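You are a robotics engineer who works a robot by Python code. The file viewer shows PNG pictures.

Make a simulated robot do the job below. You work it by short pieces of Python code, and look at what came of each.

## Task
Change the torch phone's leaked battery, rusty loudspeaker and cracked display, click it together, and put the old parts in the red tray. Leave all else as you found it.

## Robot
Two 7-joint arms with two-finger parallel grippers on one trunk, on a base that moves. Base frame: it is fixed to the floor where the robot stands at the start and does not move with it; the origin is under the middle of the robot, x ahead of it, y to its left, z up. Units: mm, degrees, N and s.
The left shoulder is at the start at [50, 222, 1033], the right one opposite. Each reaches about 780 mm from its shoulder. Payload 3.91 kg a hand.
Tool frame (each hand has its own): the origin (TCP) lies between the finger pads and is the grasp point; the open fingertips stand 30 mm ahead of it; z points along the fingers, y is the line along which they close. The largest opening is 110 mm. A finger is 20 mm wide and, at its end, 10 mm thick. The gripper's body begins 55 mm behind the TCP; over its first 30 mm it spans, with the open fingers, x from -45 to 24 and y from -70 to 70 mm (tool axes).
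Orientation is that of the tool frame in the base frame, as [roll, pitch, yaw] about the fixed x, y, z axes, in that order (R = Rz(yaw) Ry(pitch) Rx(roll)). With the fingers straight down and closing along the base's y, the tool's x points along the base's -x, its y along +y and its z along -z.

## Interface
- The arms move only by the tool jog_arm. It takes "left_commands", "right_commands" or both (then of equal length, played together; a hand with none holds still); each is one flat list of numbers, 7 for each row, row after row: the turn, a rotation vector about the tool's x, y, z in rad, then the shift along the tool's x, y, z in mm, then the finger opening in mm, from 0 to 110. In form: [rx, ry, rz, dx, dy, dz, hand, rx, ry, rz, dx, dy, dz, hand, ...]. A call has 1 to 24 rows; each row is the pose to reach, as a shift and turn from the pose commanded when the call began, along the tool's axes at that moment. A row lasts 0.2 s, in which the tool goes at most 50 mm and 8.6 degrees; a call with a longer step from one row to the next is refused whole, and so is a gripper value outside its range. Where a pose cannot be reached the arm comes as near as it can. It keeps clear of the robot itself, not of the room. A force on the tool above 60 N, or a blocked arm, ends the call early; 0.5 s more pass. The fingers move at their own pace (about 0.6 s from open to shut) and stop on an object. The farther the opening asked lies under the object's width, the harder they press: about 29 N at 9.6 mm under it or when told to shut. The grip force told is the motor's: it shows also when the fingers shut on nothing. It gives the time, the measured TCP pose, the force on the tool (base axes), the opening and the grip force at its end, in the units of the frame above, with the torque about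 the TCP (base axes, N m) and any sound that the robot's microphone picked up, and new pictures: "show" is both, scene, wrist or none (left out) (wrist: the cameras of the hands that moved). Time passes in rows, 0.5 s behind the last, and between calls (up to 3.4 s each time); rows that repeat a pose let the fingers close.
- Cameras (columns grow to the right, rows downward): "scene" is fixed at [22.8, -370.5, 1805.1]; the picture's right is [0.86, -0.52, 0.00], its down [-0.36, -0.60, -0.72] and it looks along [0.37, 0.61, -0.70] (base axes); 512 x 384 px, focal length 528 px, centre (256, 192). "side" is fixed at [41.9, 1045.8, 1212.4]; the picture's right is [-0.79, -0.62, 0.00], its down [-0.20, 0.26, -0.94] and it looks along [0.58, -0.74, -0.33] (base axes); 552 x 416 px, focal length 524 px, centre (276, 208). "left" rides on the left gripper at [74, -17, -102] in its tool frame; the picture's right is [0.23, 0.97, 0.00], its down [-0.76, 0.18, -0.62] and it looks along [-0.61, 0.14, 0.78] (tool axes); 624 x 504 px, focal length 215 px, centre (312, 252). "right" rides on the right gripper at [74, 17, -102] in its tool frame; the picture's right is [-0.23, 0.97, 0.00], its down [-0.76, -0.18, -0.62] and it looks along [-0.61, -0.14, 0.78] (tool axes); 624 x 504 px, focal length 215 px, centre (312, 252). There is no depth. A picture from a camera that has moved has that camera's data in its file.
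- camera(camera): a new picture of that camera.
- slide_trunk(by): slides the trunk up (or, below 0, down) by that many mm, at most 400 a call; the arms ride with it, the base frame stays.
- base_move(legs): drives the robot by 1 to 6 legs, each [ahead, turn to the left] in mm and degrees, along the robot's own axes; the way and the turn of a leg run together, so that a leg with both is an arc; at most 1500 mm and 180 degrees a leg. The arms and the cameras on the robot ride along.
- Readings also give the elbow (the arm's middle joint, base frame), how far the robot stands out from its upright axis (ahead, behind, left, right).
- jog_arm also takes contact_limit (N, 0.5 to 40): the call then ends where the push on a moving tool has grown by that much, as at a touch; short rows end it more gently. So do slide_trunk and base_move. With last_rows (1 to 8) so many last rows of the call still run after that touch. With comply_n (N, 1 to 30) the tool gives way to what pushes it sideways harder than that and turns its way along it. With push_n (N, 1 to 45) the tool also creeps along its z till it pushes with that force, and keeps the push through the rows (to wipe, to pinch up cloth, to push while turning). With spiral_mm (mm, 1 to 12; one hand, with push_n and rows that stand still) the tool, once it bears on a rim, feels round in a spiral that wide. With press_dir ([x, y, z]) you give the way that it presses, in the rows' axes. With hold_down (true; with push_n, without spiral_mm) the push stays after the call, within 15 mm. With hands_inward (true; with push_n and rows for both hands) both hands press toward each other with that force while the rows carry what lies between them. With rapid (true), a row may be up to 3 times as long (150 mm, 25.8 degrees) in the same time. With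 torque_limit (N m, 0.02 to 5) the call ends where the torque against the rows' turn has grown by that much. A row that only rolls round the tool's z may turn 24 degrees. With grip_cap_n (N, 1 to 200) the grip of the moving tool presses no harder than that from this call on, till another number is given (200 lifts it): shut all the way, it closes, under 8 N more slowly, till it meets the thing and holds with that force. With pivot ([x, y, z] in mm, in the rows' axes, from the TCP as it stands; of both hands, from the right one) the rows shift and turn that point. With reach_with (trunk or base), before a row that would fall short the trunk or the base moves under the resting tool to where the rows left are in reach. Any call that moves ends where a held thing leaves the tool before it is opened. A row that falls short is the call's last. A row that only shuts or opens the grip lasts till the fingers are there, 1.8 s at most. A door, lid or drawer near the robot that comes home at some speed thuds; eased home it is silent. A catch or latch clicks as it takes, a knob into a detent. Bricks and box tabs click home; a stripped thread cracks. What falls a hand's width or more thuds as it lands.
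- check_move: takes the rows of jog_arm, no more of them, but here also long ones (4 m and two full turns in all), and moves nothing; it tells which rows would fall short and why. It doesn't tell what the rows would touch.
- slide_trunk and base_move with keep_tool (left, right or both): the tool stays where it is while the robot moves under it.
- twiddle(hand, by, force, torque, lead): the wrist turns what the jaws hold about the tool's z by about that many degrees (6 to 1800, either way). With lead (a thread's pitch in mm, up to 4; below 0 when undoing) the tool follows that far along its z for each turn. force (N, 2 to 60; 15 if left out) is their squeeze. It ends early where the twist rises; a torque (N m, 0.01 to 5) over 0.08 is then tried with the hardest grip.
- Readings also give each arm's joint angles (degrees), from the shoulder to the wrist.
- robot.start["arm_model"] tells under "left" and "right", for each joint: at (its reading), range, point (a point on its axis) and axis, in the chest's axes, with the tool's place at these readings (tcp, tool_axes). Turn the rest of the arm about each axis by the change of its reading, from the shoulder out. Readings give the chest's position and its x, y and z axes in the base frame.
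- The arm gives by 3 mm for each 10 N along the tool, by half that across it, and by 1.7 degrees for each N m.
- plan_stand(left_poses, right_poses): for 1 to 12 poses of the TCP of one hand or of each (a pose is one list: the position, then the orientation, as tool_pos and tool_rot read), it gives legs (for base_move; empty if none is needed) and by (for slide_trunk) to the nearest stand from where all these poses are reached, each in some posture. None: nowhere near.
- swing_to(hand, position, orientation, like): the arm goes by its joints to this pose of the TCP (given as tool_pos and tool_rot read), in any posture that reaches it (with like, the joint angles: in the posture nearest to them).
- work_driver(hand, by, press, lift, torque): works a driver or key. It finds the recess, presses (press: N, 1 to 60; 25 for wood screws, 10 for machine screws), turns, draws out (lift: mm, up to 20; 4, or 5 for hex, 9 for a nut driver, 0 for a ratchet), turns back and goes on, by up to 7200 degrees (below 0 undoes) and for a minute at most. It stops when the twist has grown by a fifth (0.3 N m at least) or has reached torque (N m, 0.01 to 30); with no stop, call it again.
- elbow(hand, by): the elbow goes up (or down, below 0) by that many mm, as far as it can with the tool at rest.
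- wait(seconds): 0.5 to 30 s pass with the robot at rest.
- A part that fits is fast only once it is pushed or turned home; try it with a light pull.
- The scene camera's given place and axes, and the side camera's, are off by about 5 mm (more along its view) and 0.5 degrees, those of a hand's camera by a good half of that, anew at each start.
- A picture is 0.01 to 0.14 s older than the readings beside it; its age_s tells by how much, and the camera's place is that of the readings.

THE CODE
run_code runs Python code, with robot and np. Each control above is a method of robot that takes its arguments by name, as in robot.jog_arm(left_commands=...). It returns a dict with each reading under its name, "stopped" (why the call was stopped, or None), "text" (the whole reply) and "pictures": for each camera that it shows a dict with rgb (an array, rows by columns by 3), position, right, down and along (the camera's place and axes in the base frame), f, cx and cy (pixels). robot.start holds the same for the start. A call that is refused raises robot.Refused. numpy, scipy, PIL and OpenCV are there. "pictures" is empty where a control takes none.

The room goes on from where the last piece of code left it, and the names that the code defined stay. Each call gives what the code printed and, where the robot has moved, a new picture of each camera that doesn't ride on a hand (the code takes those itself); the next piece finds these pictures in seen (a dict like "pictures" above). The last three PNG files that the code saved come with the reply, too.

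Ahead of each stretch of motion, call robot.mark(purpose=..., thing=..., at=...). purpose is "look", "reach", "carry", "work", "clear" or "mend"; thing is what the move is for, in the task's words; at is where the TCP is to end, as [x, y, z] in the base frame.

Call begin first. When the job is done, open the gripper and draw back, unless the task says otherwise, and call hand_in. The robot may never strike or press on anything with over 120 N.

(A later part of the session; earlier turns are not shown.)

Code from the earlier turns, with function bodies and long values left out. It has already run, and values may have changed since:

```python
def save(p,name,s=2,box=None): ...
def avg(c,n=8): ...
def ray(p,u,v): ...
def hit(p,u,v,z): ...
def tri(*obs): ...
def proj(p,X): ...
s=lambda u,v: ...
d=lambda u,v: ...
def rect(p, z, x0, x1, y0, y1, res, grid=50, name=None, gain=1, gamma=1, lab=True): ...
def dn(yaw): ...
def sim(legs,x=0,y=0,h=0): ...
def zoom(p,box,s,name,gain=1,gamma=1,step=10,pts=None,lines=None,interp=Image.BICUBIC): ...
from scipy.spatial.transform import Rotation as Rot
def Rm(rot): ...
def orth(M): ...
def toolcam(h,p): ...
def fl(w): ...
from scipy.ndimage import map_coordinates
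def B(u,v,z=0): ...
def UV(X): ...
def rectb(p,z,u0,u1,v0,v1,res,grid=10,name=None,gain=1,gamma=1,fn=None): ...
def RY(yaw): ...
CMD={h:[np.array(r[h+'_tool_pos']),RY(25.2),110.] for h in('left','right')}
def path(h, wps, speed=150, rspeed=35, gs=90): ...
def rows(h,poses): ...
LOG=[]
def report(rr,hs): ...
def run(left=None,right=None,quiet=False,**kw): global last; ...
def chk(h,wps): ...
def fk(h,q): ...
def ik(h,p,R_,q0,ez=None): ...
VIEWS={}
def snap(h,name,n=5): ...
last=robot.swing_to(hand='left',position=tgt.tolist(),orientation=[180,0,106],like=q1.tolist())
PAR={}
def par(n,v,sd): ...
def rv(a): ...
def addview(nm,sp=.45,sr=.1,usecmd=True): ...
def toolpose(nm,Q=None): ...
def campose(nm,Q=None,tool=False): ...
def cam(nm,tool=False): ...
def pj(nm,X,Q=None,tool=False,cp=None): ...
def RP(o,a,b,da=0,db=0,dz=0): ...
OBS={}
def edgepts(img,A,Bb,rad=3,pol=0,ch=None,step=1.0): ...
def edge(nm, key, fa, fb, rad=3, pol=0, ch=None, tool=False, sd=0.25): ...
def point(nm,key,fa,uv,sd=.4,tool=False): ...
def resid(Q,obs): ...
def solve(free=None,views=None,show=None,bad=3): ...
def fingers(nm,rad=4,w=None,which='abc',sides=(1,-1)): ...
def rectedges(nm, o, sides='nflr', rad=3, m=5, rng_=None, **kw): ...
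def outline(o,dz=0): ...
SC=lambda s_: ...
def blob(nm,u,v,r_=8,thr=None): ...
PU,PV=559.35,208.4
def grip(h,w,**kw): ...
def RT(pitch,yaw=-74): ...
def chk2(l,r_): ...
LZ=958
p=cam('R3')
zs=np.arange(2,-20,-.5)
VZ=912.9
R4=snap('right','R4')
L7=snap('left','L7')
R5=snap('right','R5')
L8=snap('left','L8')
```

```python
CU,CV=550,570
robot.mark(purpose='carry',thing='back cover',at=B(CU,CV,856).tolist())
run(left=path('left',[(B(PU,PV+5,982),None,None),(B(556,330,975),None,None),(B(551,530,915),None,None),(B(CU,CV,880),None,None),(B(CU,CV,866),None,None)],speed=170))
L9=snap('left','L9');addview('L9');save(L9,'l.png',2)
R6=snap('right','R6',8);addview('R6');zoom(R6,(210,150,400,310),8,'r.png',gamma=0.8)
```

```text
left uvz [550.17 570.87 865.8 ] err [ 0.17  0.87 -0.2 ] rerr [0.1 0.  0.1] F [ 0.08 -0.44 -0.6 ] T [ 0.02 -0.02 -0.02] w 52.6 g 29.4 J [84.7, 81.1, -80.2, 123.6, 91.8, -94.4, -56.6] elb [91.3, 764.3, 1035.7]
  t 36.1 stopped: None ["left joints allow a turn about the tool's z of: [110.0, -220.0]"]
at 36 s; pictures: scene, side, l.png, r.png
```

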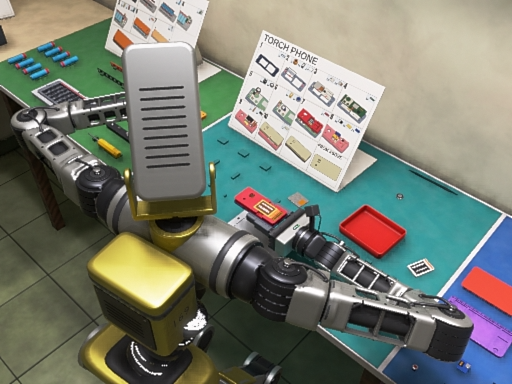

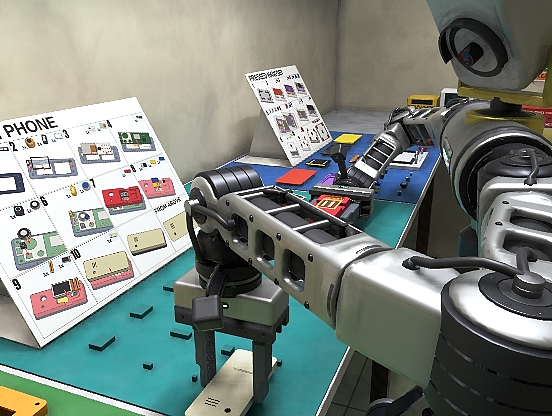

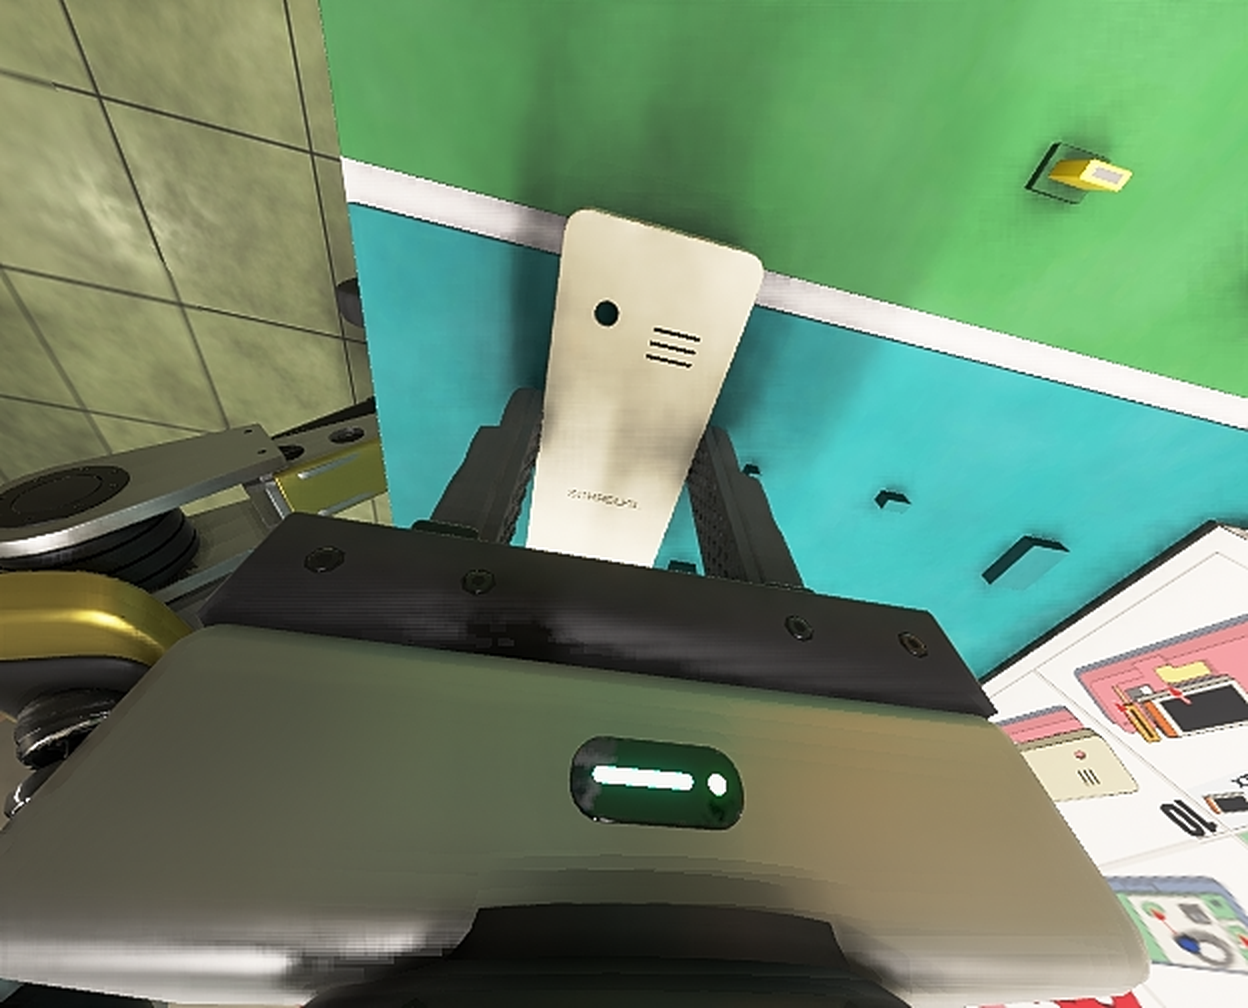

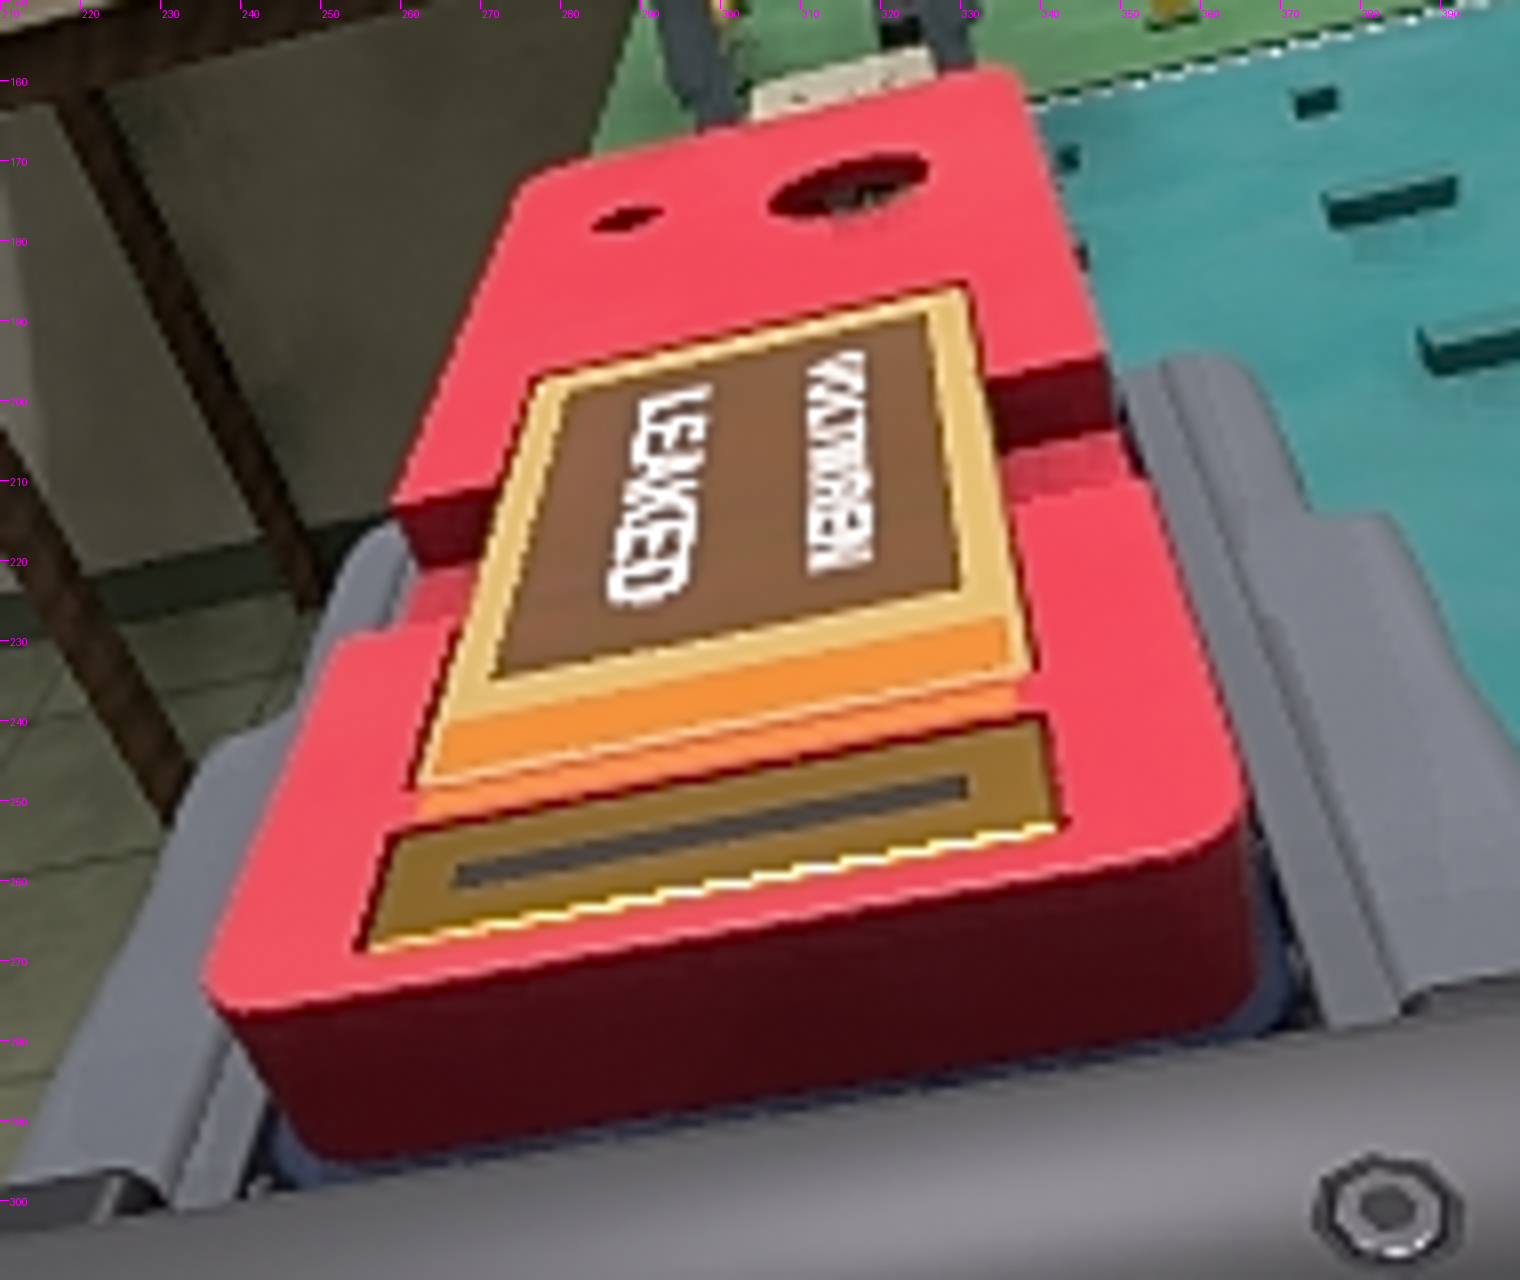

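```python
run(left=path('left',[(B(CU,CV,852),None,None)],speed=9),contact_limit=2)
print(last['text'])
L10=snap('left','L10');addview('L10',usecmd=False)
```

```text
left uvz [550.84 569.22 854.4 ] err [ 0.84 -0.78  2.4 ] rerr [0.2 0.1 0.1] F [0.87 0.48 0.6 ] T [ 0.02 -0.01 -0.02] w 52.6 g 29.5 J [83.2, 81.2, -80.9, 123.9, 90.4, -92.6, -56.5] elb [92.6, 767.1, 1029.1]
  t 38.4 stopped: stopped in row 9 (left hand): the force on the tool changed by as much as was asked; the commanded pose now lies on the row's line, as far along as the tool got ["left joints allow a turn about the tool's z of: [110.0, -220.0]", "stopped in row 9 (left hand): the force on the tool changed by as much as was asked; the commanded pose now lies on the row's line, as far along as the tool got"]
time: 38.4
left_tool_pos: [372.6, 699.0, 854.4]
left_tool_rot: [-179.9, -0.2, 106.1]
left_contact_force: [0.7, 0.7, 0.6]
left_wrist_torque: [0.02, 0.0, -0.02]
left_gripper_width: 52.6
left_grip_force: 29.5
left_joint angles: [83.2, 81.2, -80.9, 123.9, 90.4, -92.6, -56.5]
left_elbow: [92.6, 767.1, 1029.1]
right_tool_pos: [485.0, 336.1, 912.4]
right_tool_rot: [98.2, -89.9, -172.0]
right_contact_force: [-0.1, 0.6, 0.1]
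right_wrist_torque: [-0.01, 0.02, -0.01]
right_gripper_width: 53.6
right_grip_force: 28.5
right_joint angles: [68.2, 69.3, -99.6, 139.2, 33.2, 14.7, -152.5]
right_elbow: [567.0, -121.9, 989.6]
left joints allow a turn about the tool's z of: [110.0, -220.0]
trunk travel left (down, up): [-279.0, 204.0]
robot x, y, heading: [204.4, 252.1, 25.2]
stands out: [399.0, 293.0, 577.0, 553.0]
chest position: [206.5, 252.8, 1036.8]
chest axes: [[0.9044, 0.4266, 0.0], [-0.4266, 0.9044, 0.0], [0.0, 0.0, 1.0]]
stopped in row 9 (left hand): the force on the tool changed by as much as was asked; the commanded pose now lies on the row's line, as far along as the tool got
at 38 s; pictures: scene, side
```

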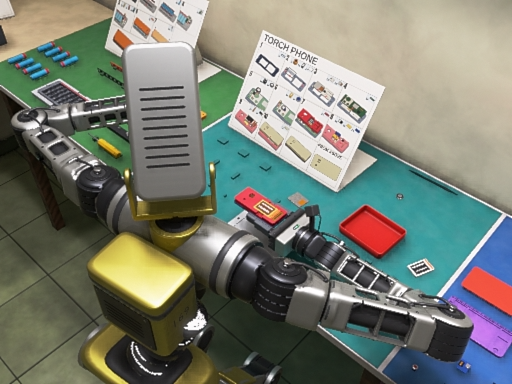

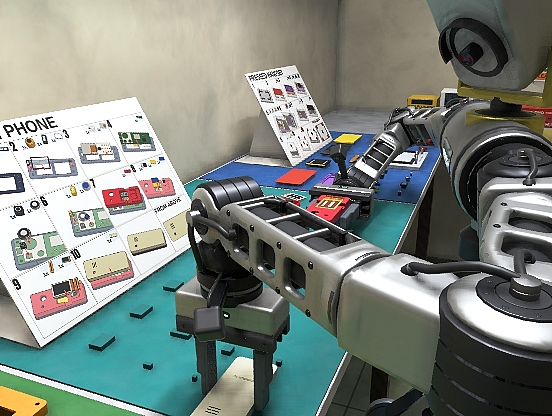

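```python
CMD['left'][0]=B(CU,CV,854.9);COVER_DOWN=(CU,CV,854.9)
def run(left=None,right=None,quiet=False,**kw):
    global last
    import re
    ps={h:list(v) for h,v in(('left',left),('right',right)) if v}
    n=max(len(v) for v in ps.values())
    for v in ps.values(): v+= [v[-1]]*(n-len(v))
    for i in range(0,n,24):
        args={h+'_commands':rows(h,v[i:i+24]) for h,v in ps.items()};st={h:[x if np.isscalar(x) else x.copy() for x in CMD[h]] for h in ps}
        rr=robot.jog_arm(**args,**kw);last=rr
        for h,v in ps.items():
            q=v[i:i+24][-1];CMD[h]=[q[0].copy(),q[1].copy(),q[2]]
        if rr['stopped']:
            for h,v in ps.items():
                seq=[st[h]]+v[i:i+24];m=np.array(rr[h+'_tool_pos'])+[0,0,.5];best=None
                for a,b in zip(seq[:-1],seq[1:]):
                    d_=b[0]-a[0];t=np.clip((m-a[0])@d_/max(d_@d_,1e-9),0,1);x=a[0]+t*d_
                    if best is None or np.linalg.norm(x-m)<best[0]:best=(np.linalg.norm(x-m),x,b)
                CMD[h]=[best[1],best[2][1].copy(),best[2][2]]
            report(rr,ps);return rr
        for h in ps: LOG.append((h,CMD[h][0].copy(),CMD[h][1].copy(),np.array(rr[h+'_tool_pos']),rr[h+'_tool_rot'],rr['stopped']))
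    if not quiet: report(rr,ps)
    return rr
p=cam('R6')
for n_,u,v in[('batFL',331,185.5),('batNL',276.5,197.3),('batNR',262,248.7),('batFR',339,233.5),('notch far L',347.5,194),('notch far R',353,209.6),('notch near L',258.7,212.6),('notch near R',251,229.7)]:print(n_,UV(hit(p,u,v,932.3)))
robot.mark(purpose='clear',thing='back cover',at=B(CU,CV,885).tolist())
grip('left',63)
robot.mark(purpose='reach',thing='leaked battery',at=B(PU,200,1000).tolist())
run(left=path('left',[(B(CU,CV,880),None,63),(B(552,520,930),None,60),(B(557,330,1000),None,50),(B(PU+.2,200,1000),None,42)],speed=170))
L11=snap('left','L11');addview('L11');zoom(L11,(230,70,410,280),6,'l.png')
```

```text
batFL [576.29 218.71 932.3 ]
batNL [541.23 219.22 932.3 ]
batNR [541.97 165.43 932.3 ]
batFR [576.09 165.92 932.3 ]
notch far L [584.25 201.93 932.3 ]
notch far R [584.55 183.64 932.3 ]
notch near L [532.68 202.49 932.3 ]
notch near R [532.27 184.28 932.3 ]
left uvz [550.86 569.32 854.4 ] err [ 0.86 -0.68 -0.5 ] rerr [0.2 0.1 0.1] F [-1.03  0.4  -0.7 ] T [-0.02 -0.01 -0.02] w 62.8 g 0.0 J [83.2, 81.2, -80.9, 123.9, 90.4, -92.6, -56.5] elb [92.6, 767.1, 1029.1]
  t 39.2 stopped: None ["left joints allow a turn about the tool's z of: [110.0, -220.0]"]
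left uvz [ 559.69  199.56 1000.2 ] err [ 0.14 -0.44  0.2 ] rerr [ 0.1  0.1 -0.1] F [ 0.43 -0.33 -0.3 ] T [ 0.01 -0.   -0.04] w 42.4 g 0.1 J [110.2, 8.8, -78.5, 106.3, 113.7, -97.8, 1.8] elb [399.6, 616.0, 1143.7]
  t 42.8 stopped: None ["left joints allow a turn about the tool's z of: [180.0, -200.0]"]
at 43 s; pictures: scene, side, l.png
```

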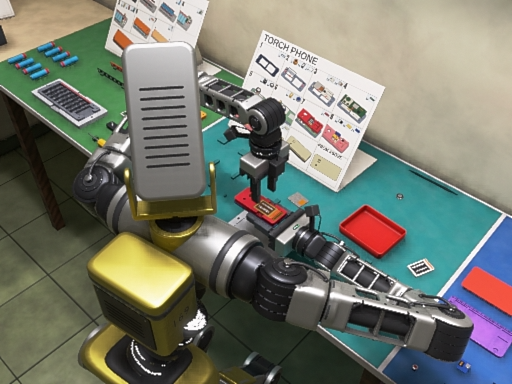

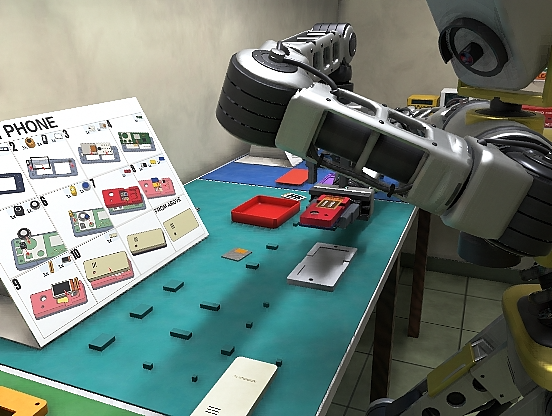

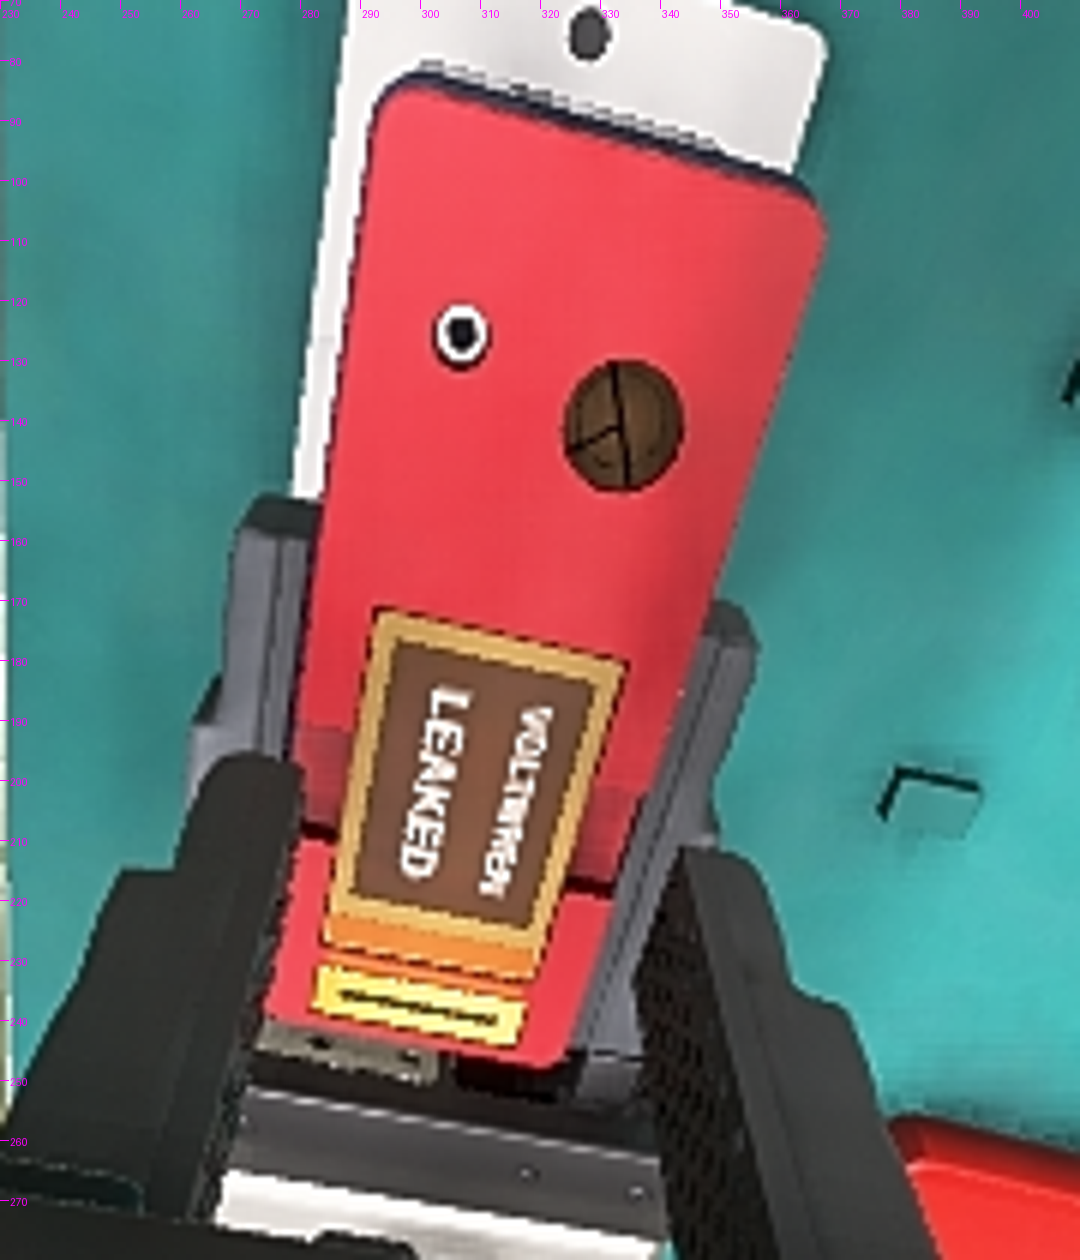

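```python
par('mid',[559.4,208.8,932.5,0,25.7,61.5],[3,3,3,1,3,3]);par('bat',[559,192.3,932.5,0,17,26.5],[3,3,3,1,3,3]);par('notch',[559.4,193,932.5,0,25.7,9.2],[.1,3,3,.5,.1,3]);par('nd',[4.5],[2])
def plateobs(nm,rn=(.3,1),rf=(.3,1),sides='nfl',rad=2.5):
    rectedges(nm,'plate',sides,rad=rad,rng_={'n':rn,'f':rf})
    u,v=pj(nm,SC(1)(PAR));sc=np.linalg.norm(pj(nm,SC(1)(PAR)+B(3.5,0,0))-[u,v])
    try: point(nm,'scr1',SC(1),blob(nm,u,v,int(sc*1.6+2.5)),.25)
    except Exception as e: print('no screw',nm)
fingers('L11',2,sides=(-1,),which='bc')
for it in range(2):
    rr_=2.5 if it==0 else 1.5
    plateobs('L11',(.4,1),(.75,1),rad=rr_)
    for nm in('L11','R6'): rectedges(nm,'disp','flr' if nm=='L11' else 'fl',rad=rr_,m=2) 
    rectedges('L11','mid','nfl',rad=rr_,m=6,rng_={'n':(.3,1),'f':(.3,1)},ch=[1,0,0]);rectedges('L11','mid','r',rad=rr_,rng_={'r':(.1,.8)},ch=[1,0,0])
    rectedges('R6','mid','nflr',rad=rr_,m=6,rng_={'n':(0,1),'f':(0,1)},ch=[1,0,0])
    edge('R6','midn2',RP('mid',-1,-.9),RP('mid',-1,-.5),rr_,ch=[1,0,-.5]);edge('R6','midf2',RP('mid',1,-.9),RP('mid',1,-.5),rr_,ch=[1,0,-.5])
    for nm in('L11','R6'): rectedges(nm,'bat','nfl',rad=rr_,m=2,ch=[0,1,0])
    edge('R6','batr',RP('bat',-.8,-1),RP('bat',.8,-1),1.2,ch=[0,1,1],pol=-1)
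    for s_ in(1,-1):
        edge('R6','nL%d'%s_,RP('notch',s_*.72,1),RP('notch',s_*.95,1),rr_,ch=[1,0,0])
        edge('R6','nR%d'%s_,RP('notch',s_*.72,-1),RP('notch',s_*.95,-1),rr_,ch=[1,0,0])
        edge('R6','nD%d'%s_,lambda Q,s_=s_:RP('notch',s_*.76,1,dz=-Q['nd'][0])(Q),lambda Q,s_=s_:RP('notch',s_*.95,1,dz=-Q['nd'][0])(Q),rr_,ch=[1,0,0])
        edge('L11','nL%d'%s_,RP('notch',s_*.72,1),RP('notch',s_*.95,1),rr_,ch=[1,0,0])
        edge('L11','nR%d'%s_,RP('notch',s_*.72,-1),RP('notch',s_*.95,-1),1.2,ch=[1,0,0],pol=-s_)
    solve(show=['plate','mid','bat','notch','nd','m_left','m_right','v_L11','v_R6'] if it else [])
for nm in('L11','R6'):
    a,R_=toolpose(nm);print(nm,UV(a),UV(VIEWS[nm]['cmd'][0]),UV(np.degrees(Rot.from_matrix(R_@VIEWS[nm]['cmd'][1].T).as_rotvec())))
ln=[outline(o) for o in('mid','bat','notch')]
zoom(cam('R6'),(210,150,400,310),7,'r.png',lines=ln);zoom(cam('L11'),(260,150,360,260),11,'l.png',lines=ln)
rectb(cam('L11'),PAR['mid'][2],520,600,135,280,.1,10,'l2.png')
```

```text
rms 0.52 n 154 []
rms 0.53 n 155 []
  m_left [-0.32  1.92 -3.01  0.06  0.14  0.32] +- [0.29 0.26 0.27 0.08 0.12 0.06]
  m_right [-3.25  0.33  3.13  0.1   0.18 -0.05] +- [0.21 0.18 0.23 0.06 0.08 0.05]
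  plate [559.13 208.54 832.38   0.07  38.89  80.89] +- [0.18 0.24 0.36 0.07 0.09 0.15]
  v_R6 [ 0.13 -0.5   0.19 -0.05 -0.06  0.01] +- [0.24 0.34 0.32 0.08 0.07 0.08]
  v_L11 [ 0.14 -0.13 -0.59 -0.07  0.09 -0.07] +- [0.26 0.3  0.33 0.09 0.08 0.06]
  mid [558.89 209.17 932.92   0.05  25.64  62.29] +- [0.22 0.27 0.38 0.11 0.09 0.23]
  bat [559.15 190.32 933.27   0.09  16.76  25.36] +- [0.22 0.26 0.35 0.2  0.08 0.17]
  notch [559.4  192.83 932.14  -0.    25.7    8.93] +- [0.1  2.68 1.38 0.28 0.1  0.26]
  nd [4.5] +- [2.]
L11 [559.9  199.56 999.58] [ 559.55  200.   1000.  ] [ 0.03  0.17 -0.11]
R6 [559.08 189.02 912.89] [559.3 190.  912.9] [-0.06 -0.1   0.07]
at 43 s; pictures: r.png, l.png, l2.png
```

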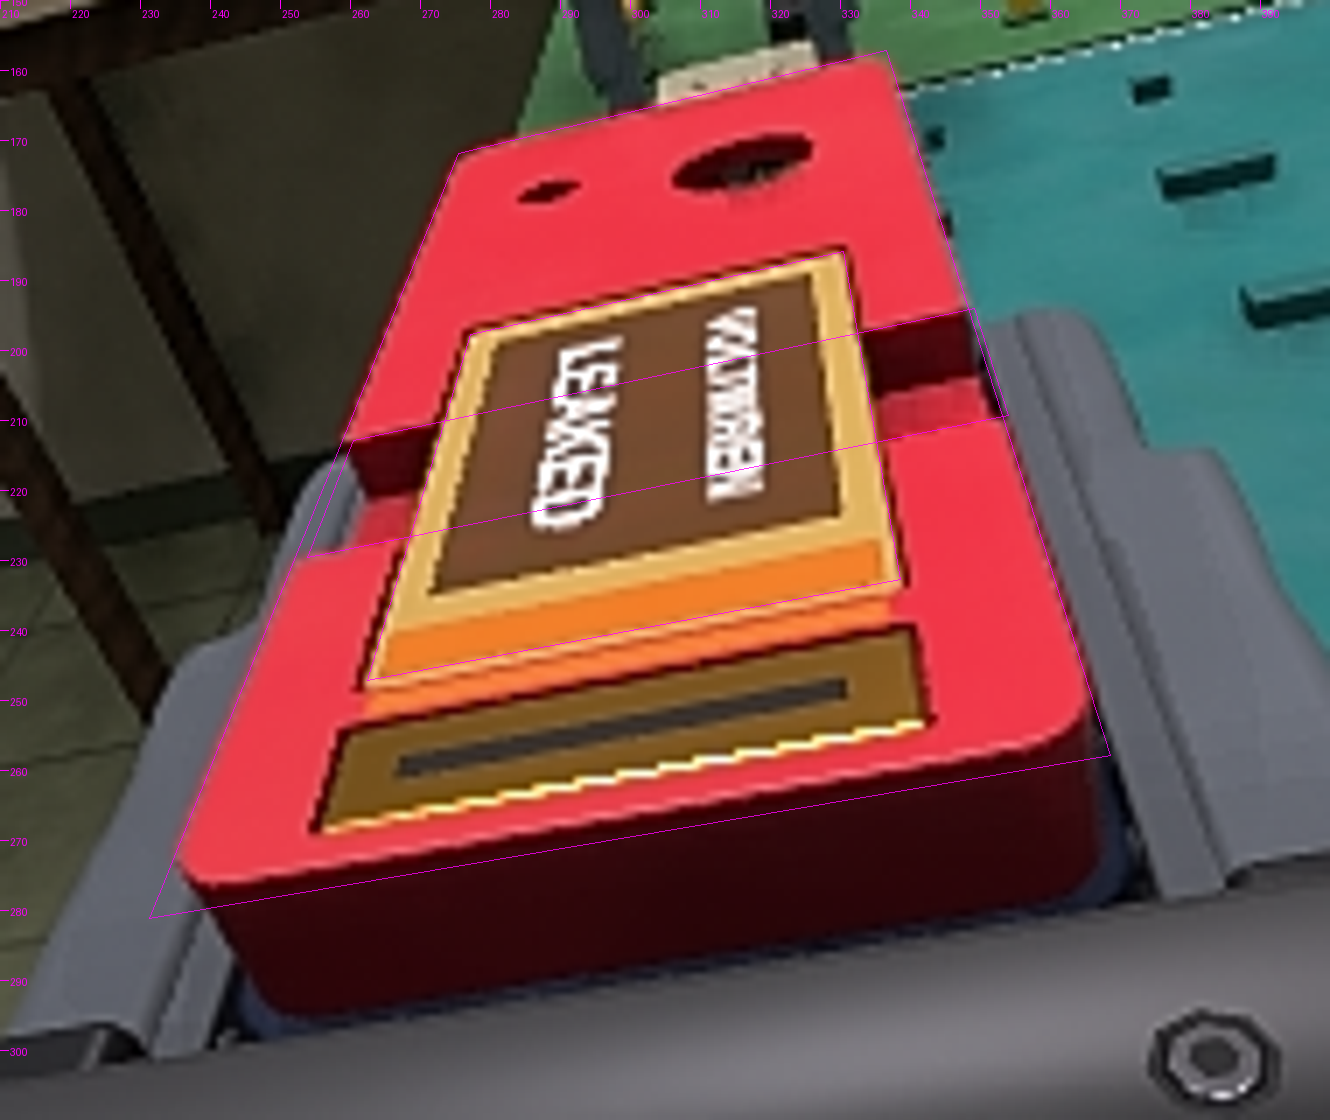

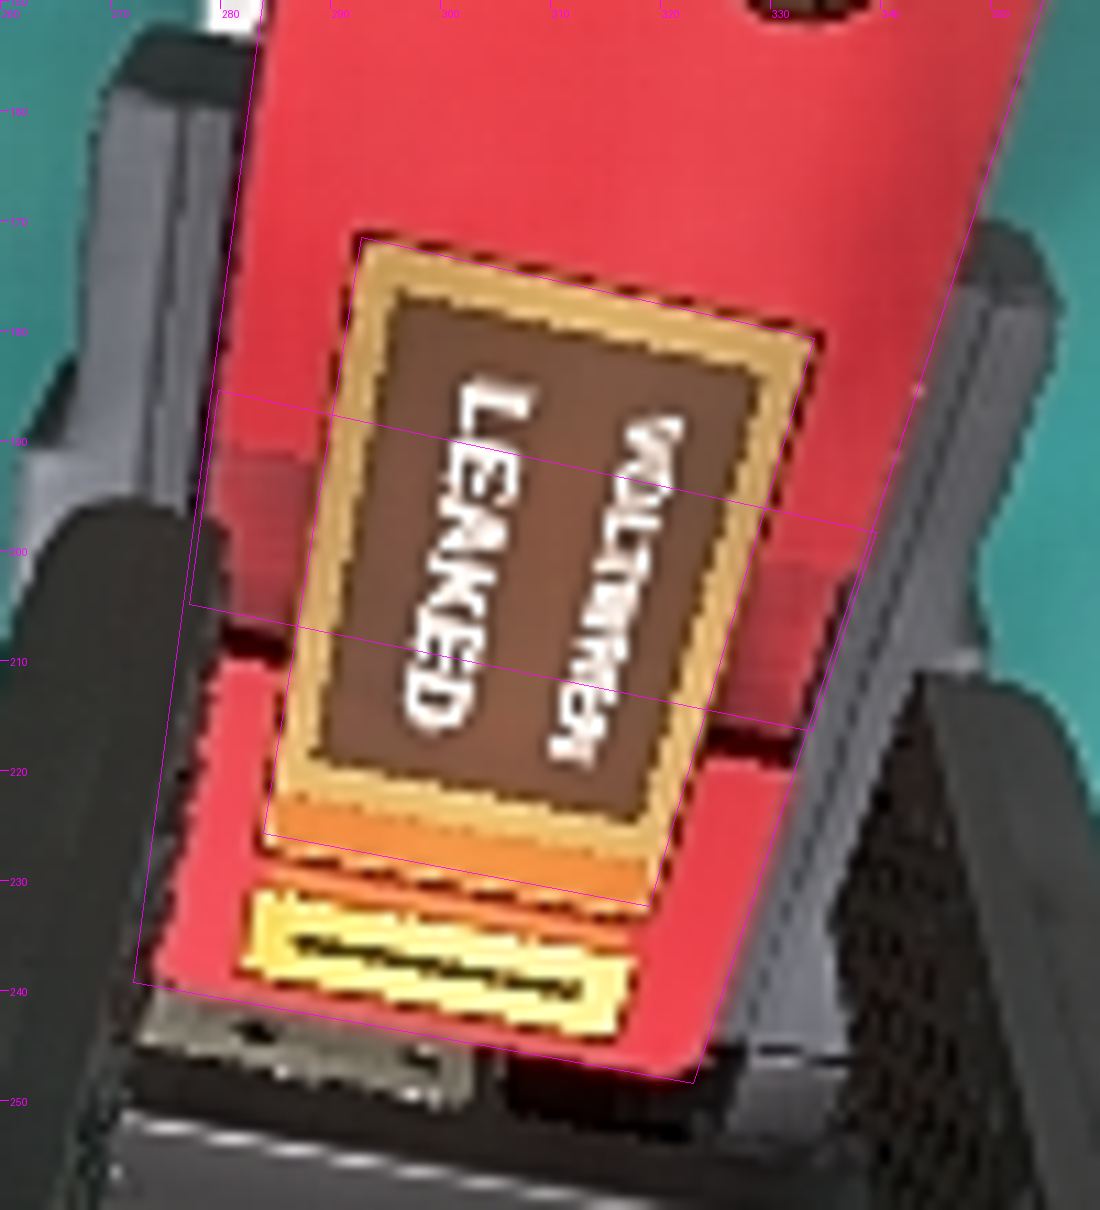

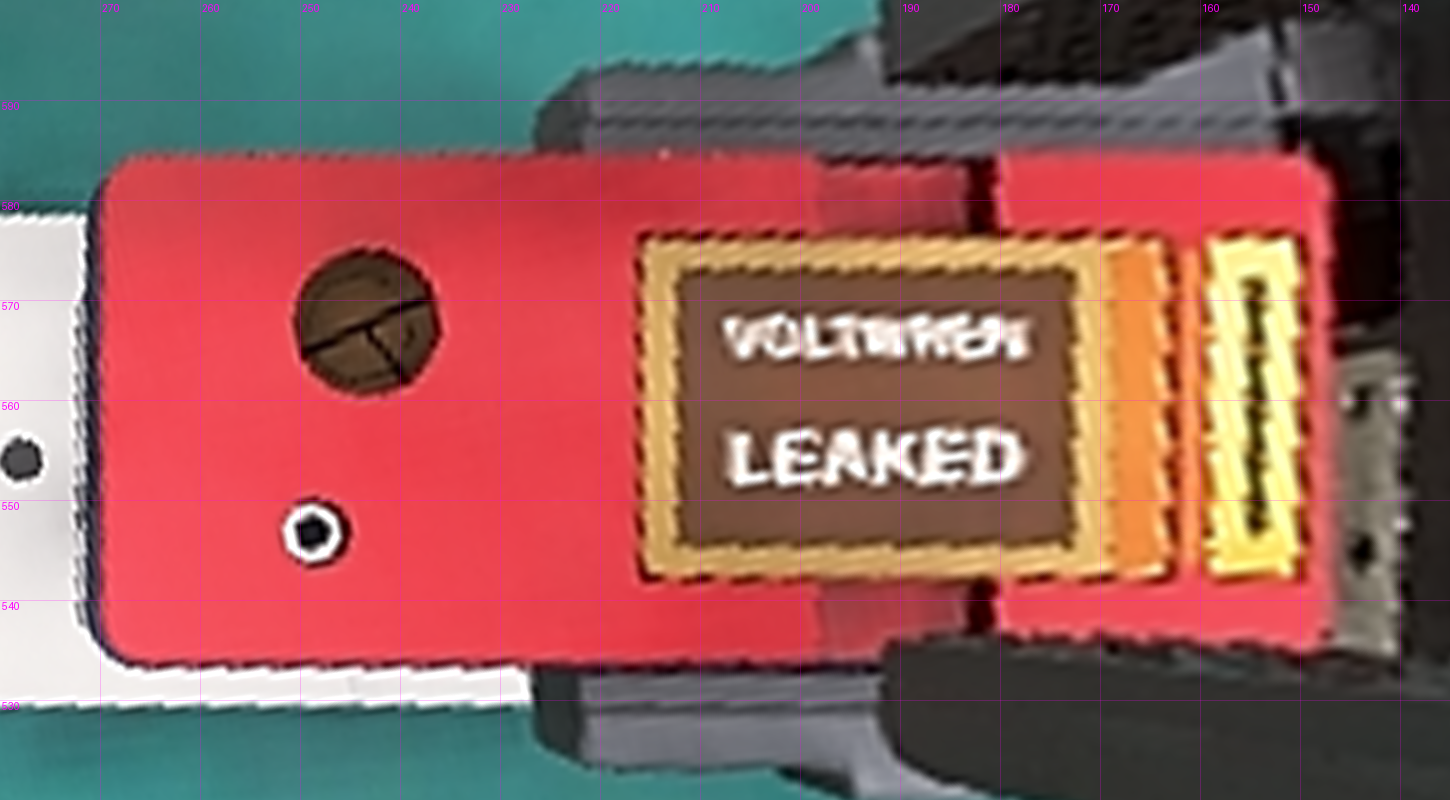

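```python
PAR['mid'][:]=[559,208.5,933.6,0,25.6,61.4];PAR['bat'][:]=[559.1,189.8,933.6,0,16.8,26];par('notch',[559.1,189.7,933.6,0,25.6,9],[.3,3,3,.3,.1,3]);PAR['nd'][:]=5.3
for k in[k for k in OBS if k[0] in('L11','R6') and k[1][:2] in('mi','ba','nL','nR','nD')]:OBS.pop(k)
def notchobs(nm,o='notch',rr_=2.5,depth=False):
    for s_ in(1,-1):
        for e_,nm2 in((1,'nL'),(-1,'nR')):
            A,Bb=pj(nm,[RP(o,s_*.7,e_)(PAR),RP(o,s_*.97,e_)(PAR)])
            pts=edgepts(VIEWS[nm]['rgb'],A,Bb,rr_,0,[1,0,0],step=.5) if (e_==1 or nm[0]=='R') else None
            if pts is not None: OBS[(nm,nm2+str(s_))]=('e',nm,RP(o,s_*.7,e_),RP(o,s_*.97,e_),pts,.35,False)
        if depth:
            fa,fb=(lambda Q,s_=s_:RP(o,s_*.78,1,dz=-Q['nd'][0])(Q)),(lambda Q,s_=s_:RP(o,s_*.97,1,dz=-Q['nd'][0])(Q))
            A,Bb=pj(nm,[fa(PAR),fb(PAR)]);pts=edgepts(VIEWS[nm]['rgb'],A,Bb,rr_,0,[1,0,0],step=.5)
            if pts is not None: OBS[(nm,'nD'+str(s_))]=('e',nm,fa,fb,pts,.35,False)
for it in range(2):
    rr_=2.5 if it==0 else 1.5
    rectedges('L11','mid','nfl',rad=rr_,m=6,rng_={'n':(.3,1),'f':(.3,1)},ch=[1,0,0]);rectedges('L11','mid','r',rad=rr_,rng_={'r':(.1,.8)},ch=[1,0,0])
    rectedges('R6','mid','nflr',rad=rr_,m=6,rng_={'n':(0,1),'f':(0,1)},ch=[1,0,0])
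    edge('R6','midn2',RP('mid',-1,-.9),RP('mid',-1,-.5),rr_,ch=[1,0,-.5]);edge('R6','midf2',RP('mid',1,-.9),RP('mid',1,-.5),rr_,ch=[1,0,-.5])
    for nm in('L11','R6'): rectedges(nm,'bat','nfl',rad=rr_,m=2,ch=[0,1,0])
    edge('R6','batr',RP('bat',-.8,-1),RP('bat',.8,-1),1.2,ch=[0,1,1],pol=1)
    notchobs('L11',rr_=rr_);notchobs('R6',rr_=rr_,depth=True)
    solve(show=['plate','mid','bat','notch','nd','m_left','m_right','v_L11','v_R6'] if it else [])
ln=[outline(o) for o in('mid','bat','notch')]
zoom(cam('R6'),(210,150,400,310),7,'r.png',lines=ln);zoom(cam('L11'),(260,150,360,260),11,'l.png',lines=ln)
rectb(cam('R2'),845,680,840,-60,120,.15,10,'t.png')
chk('left',[(B(PU,197,975),RT(-25),42),(B(PU,197,960),RT(-25),42),(B(PU,197,1000),RT(-25),42),(B(700,120,990),RT(-25,-55),42),(B(750,40,900),RT(-25,-50),42),(B(750,40,860),RT(-25,-50),42),(B(760,5,860),RT(-25,-50),42)])
```

```text
rms 0.52 n 159 []
rms 0.52 n 160 []
  m_left [-0.39  1.87 -3.05  0.05  0.17  0.31] +- [0.29 0.26 0.27 0.08 0.12 0.06]
  m_right [-3.4   0.31  2.97  0.09  0.27 -0.04] +- [0.21 0.18 0.23 0.06 0.08 0.05]
  plate [559.14 208.68 832.51   0.07  38.87  80.84] +- [0.18 0.23 0.36 0.07 0.09 0.14]
  v_R6 [ 0.11 -0.82  0.43  0.04 -0.    0.02] +- [0.24 0.31 0.29 0.08 0.07 0.08]
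  v_L11 [ 0.07 -0.15 -0.85 -0.06  0.07 -0.08] +- [0.25 0.3  0.31 0.09 0.08 0.06]
  mid [558.83 209.56 933.34   0.08  25.55  61.91] +- [0.22 0.22 0.33 0.1  0.08 0.17]
  bat [559.03 189.69 933.39   0.11  16.78  26.15] +- [0.22 0.26 0.34 0.2  0.08 0.14]
  notch [559.1  189.95 933.62  -0.09  25.6    8.74] +- [0.3  0.28 0.34 0.2  0.1  0.14]
  nd [5.59] +- [0.15]
left left hand would fall short: row 7 (row 7: joint 2 at its end (1 is at the shoulder); short by 3.0 mm and 0.0 degrees; no clear posture reaches the last pose from here; it does with the base 100.0 mm ahead and 0.0 to the left and the trunk moved by -150.0; it does with the tool turned by [-2.0, -14.0, 4.0] degrees about the base axes; with reach_with the robot looks for a place from which the rows are in reach)
at 43 s; pictures: scene, side, r.png, l.png, t.png
```

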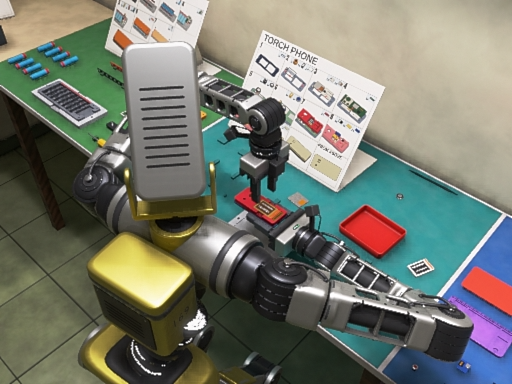

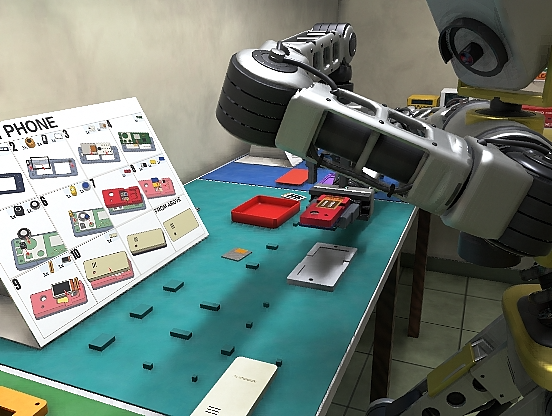

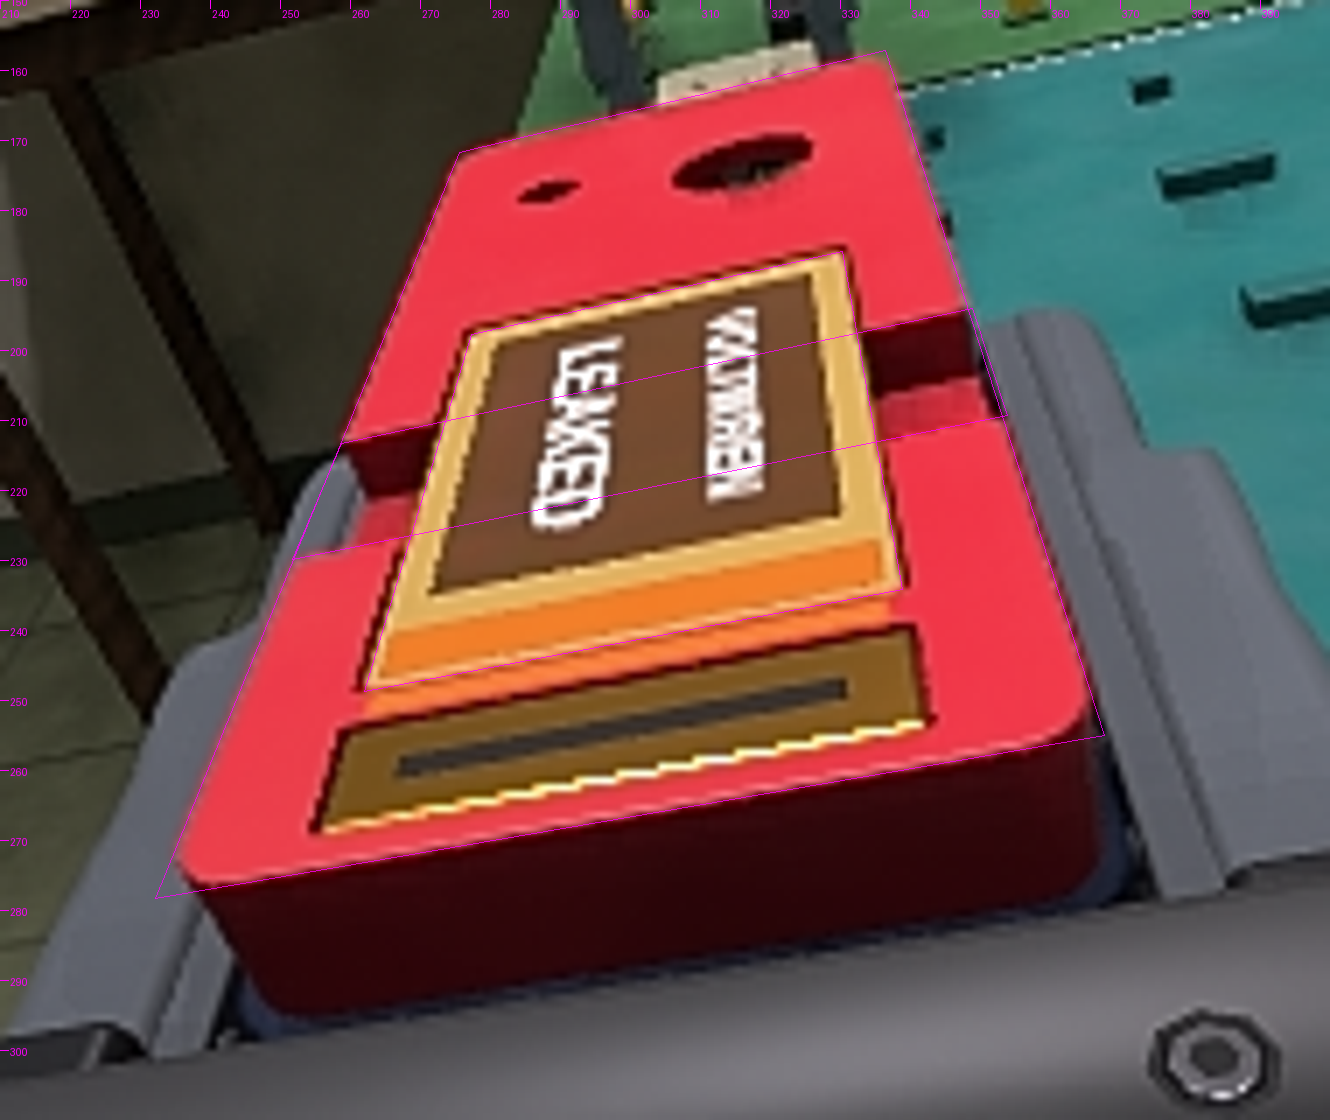

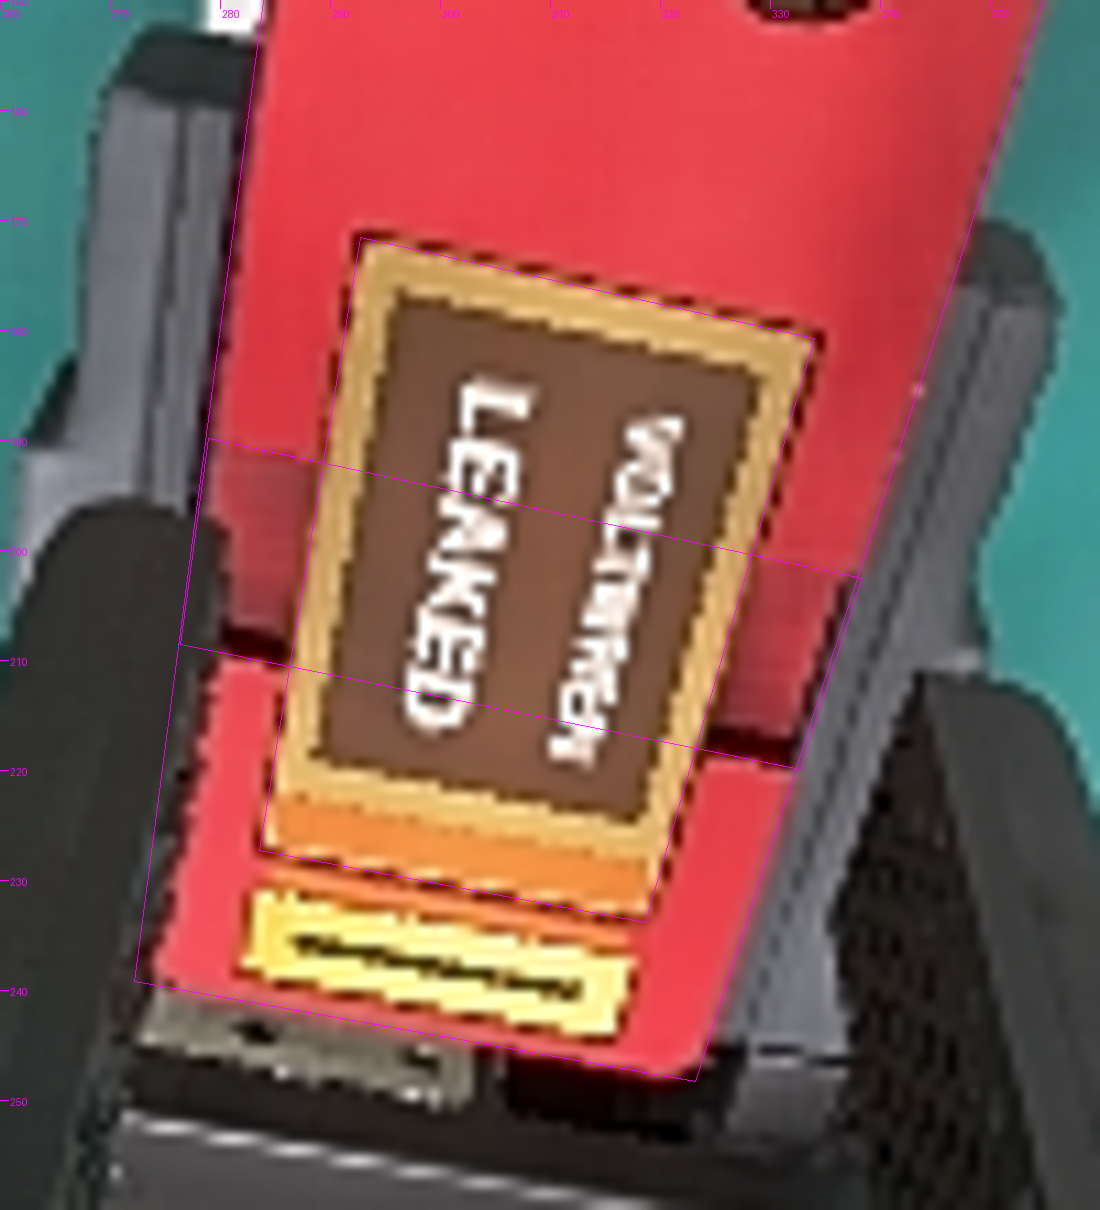

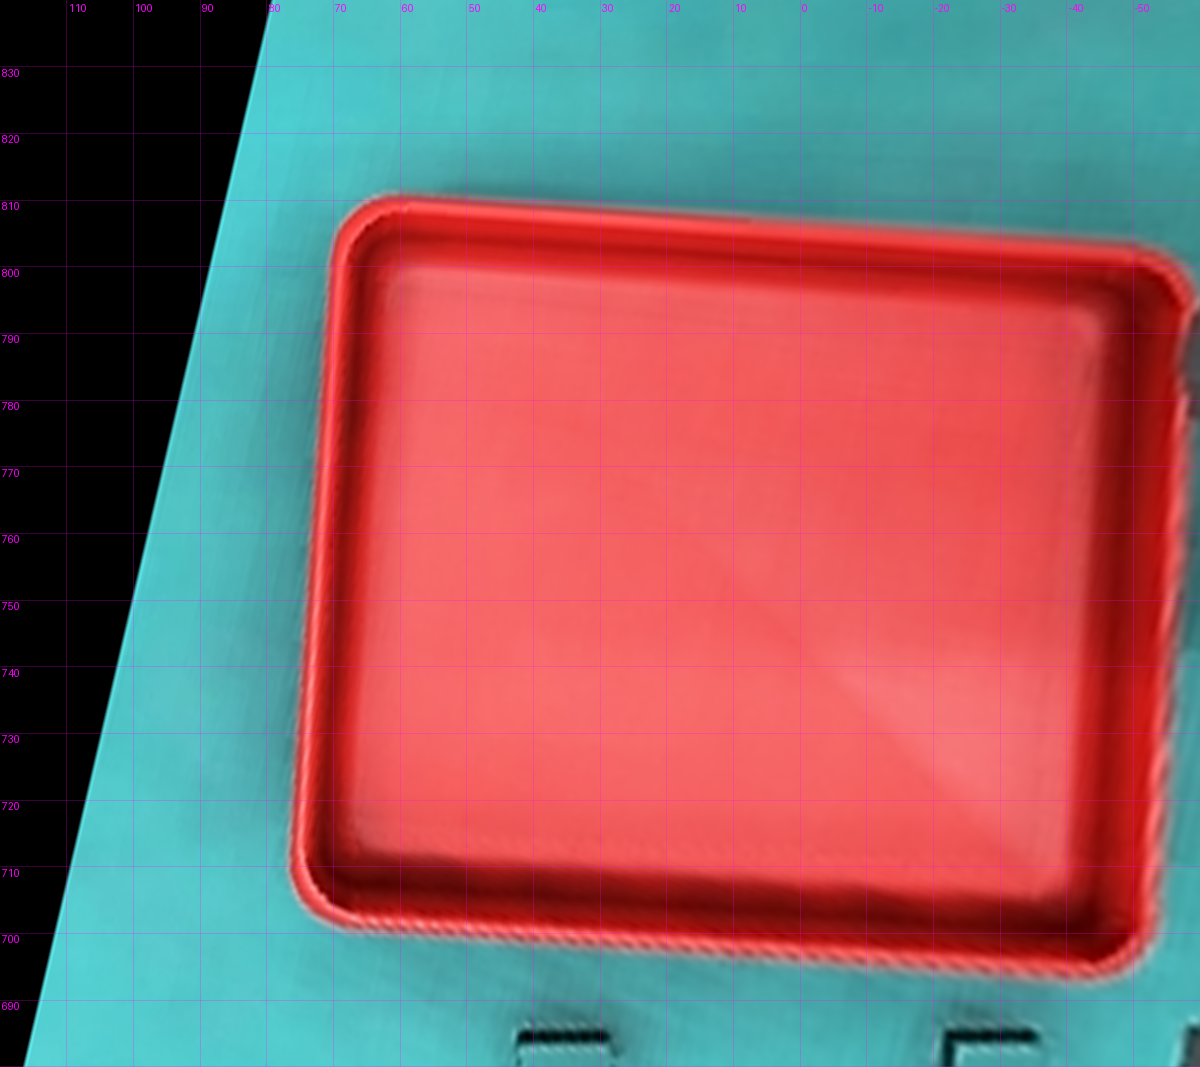

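```python
def tcp_for(pt,R_,loc): return np.array(pt)-R_@np.array(loc,float)
Rb=RT(-25)
g=tcp_for(B(558.8,193.8,933.4-4.2+.3),Rb,[10,0,30]);print(UV(g))
robot.mark(purpose='reach',thing='leaked battery',at=g.tolist())
run(left=path('left',[(g+[0,0,8],Rb,41)],speed=50,rspeed=25))
R7=snap('right','R7');addview('R7');L12=snap('left','L12');addview('L12')
zoom(R7,(210,130,400,290),7,'r.png',gamma=0.8);zoom(L12,(220,100,400,290),6,'l.png',gamma=.8)
p=cam('R7');a,R_=toolpose('L12')
zoom(p,(210,130,400,290),7,'r.png',gamma=0.8,lines=[[a+R_@np.array(x) for x in l] for l in fl(41)])
```

```text
[558.8  197.42 960.92]
left uvz [558.96 197.38 969.3 ] err [ 0.16 -0.04  0.38] rerr [ 0.1  -0.09 -0.16] F [-0.89  0.15 -0.3 ] T [0.02 0.   0.01] w 42.4 g 0.0 J [97.0, 23.5, -74.9, 120.5, 104.9, -77.0, 0.0] elb [364.1, 684.4, 1079.4]
  t 44.5 stopped: None ["left joints allow a turn about the tool's z of: [170.0, -210.0]"]
at 44 s; pictures: scene, side, l.png, r.png
```

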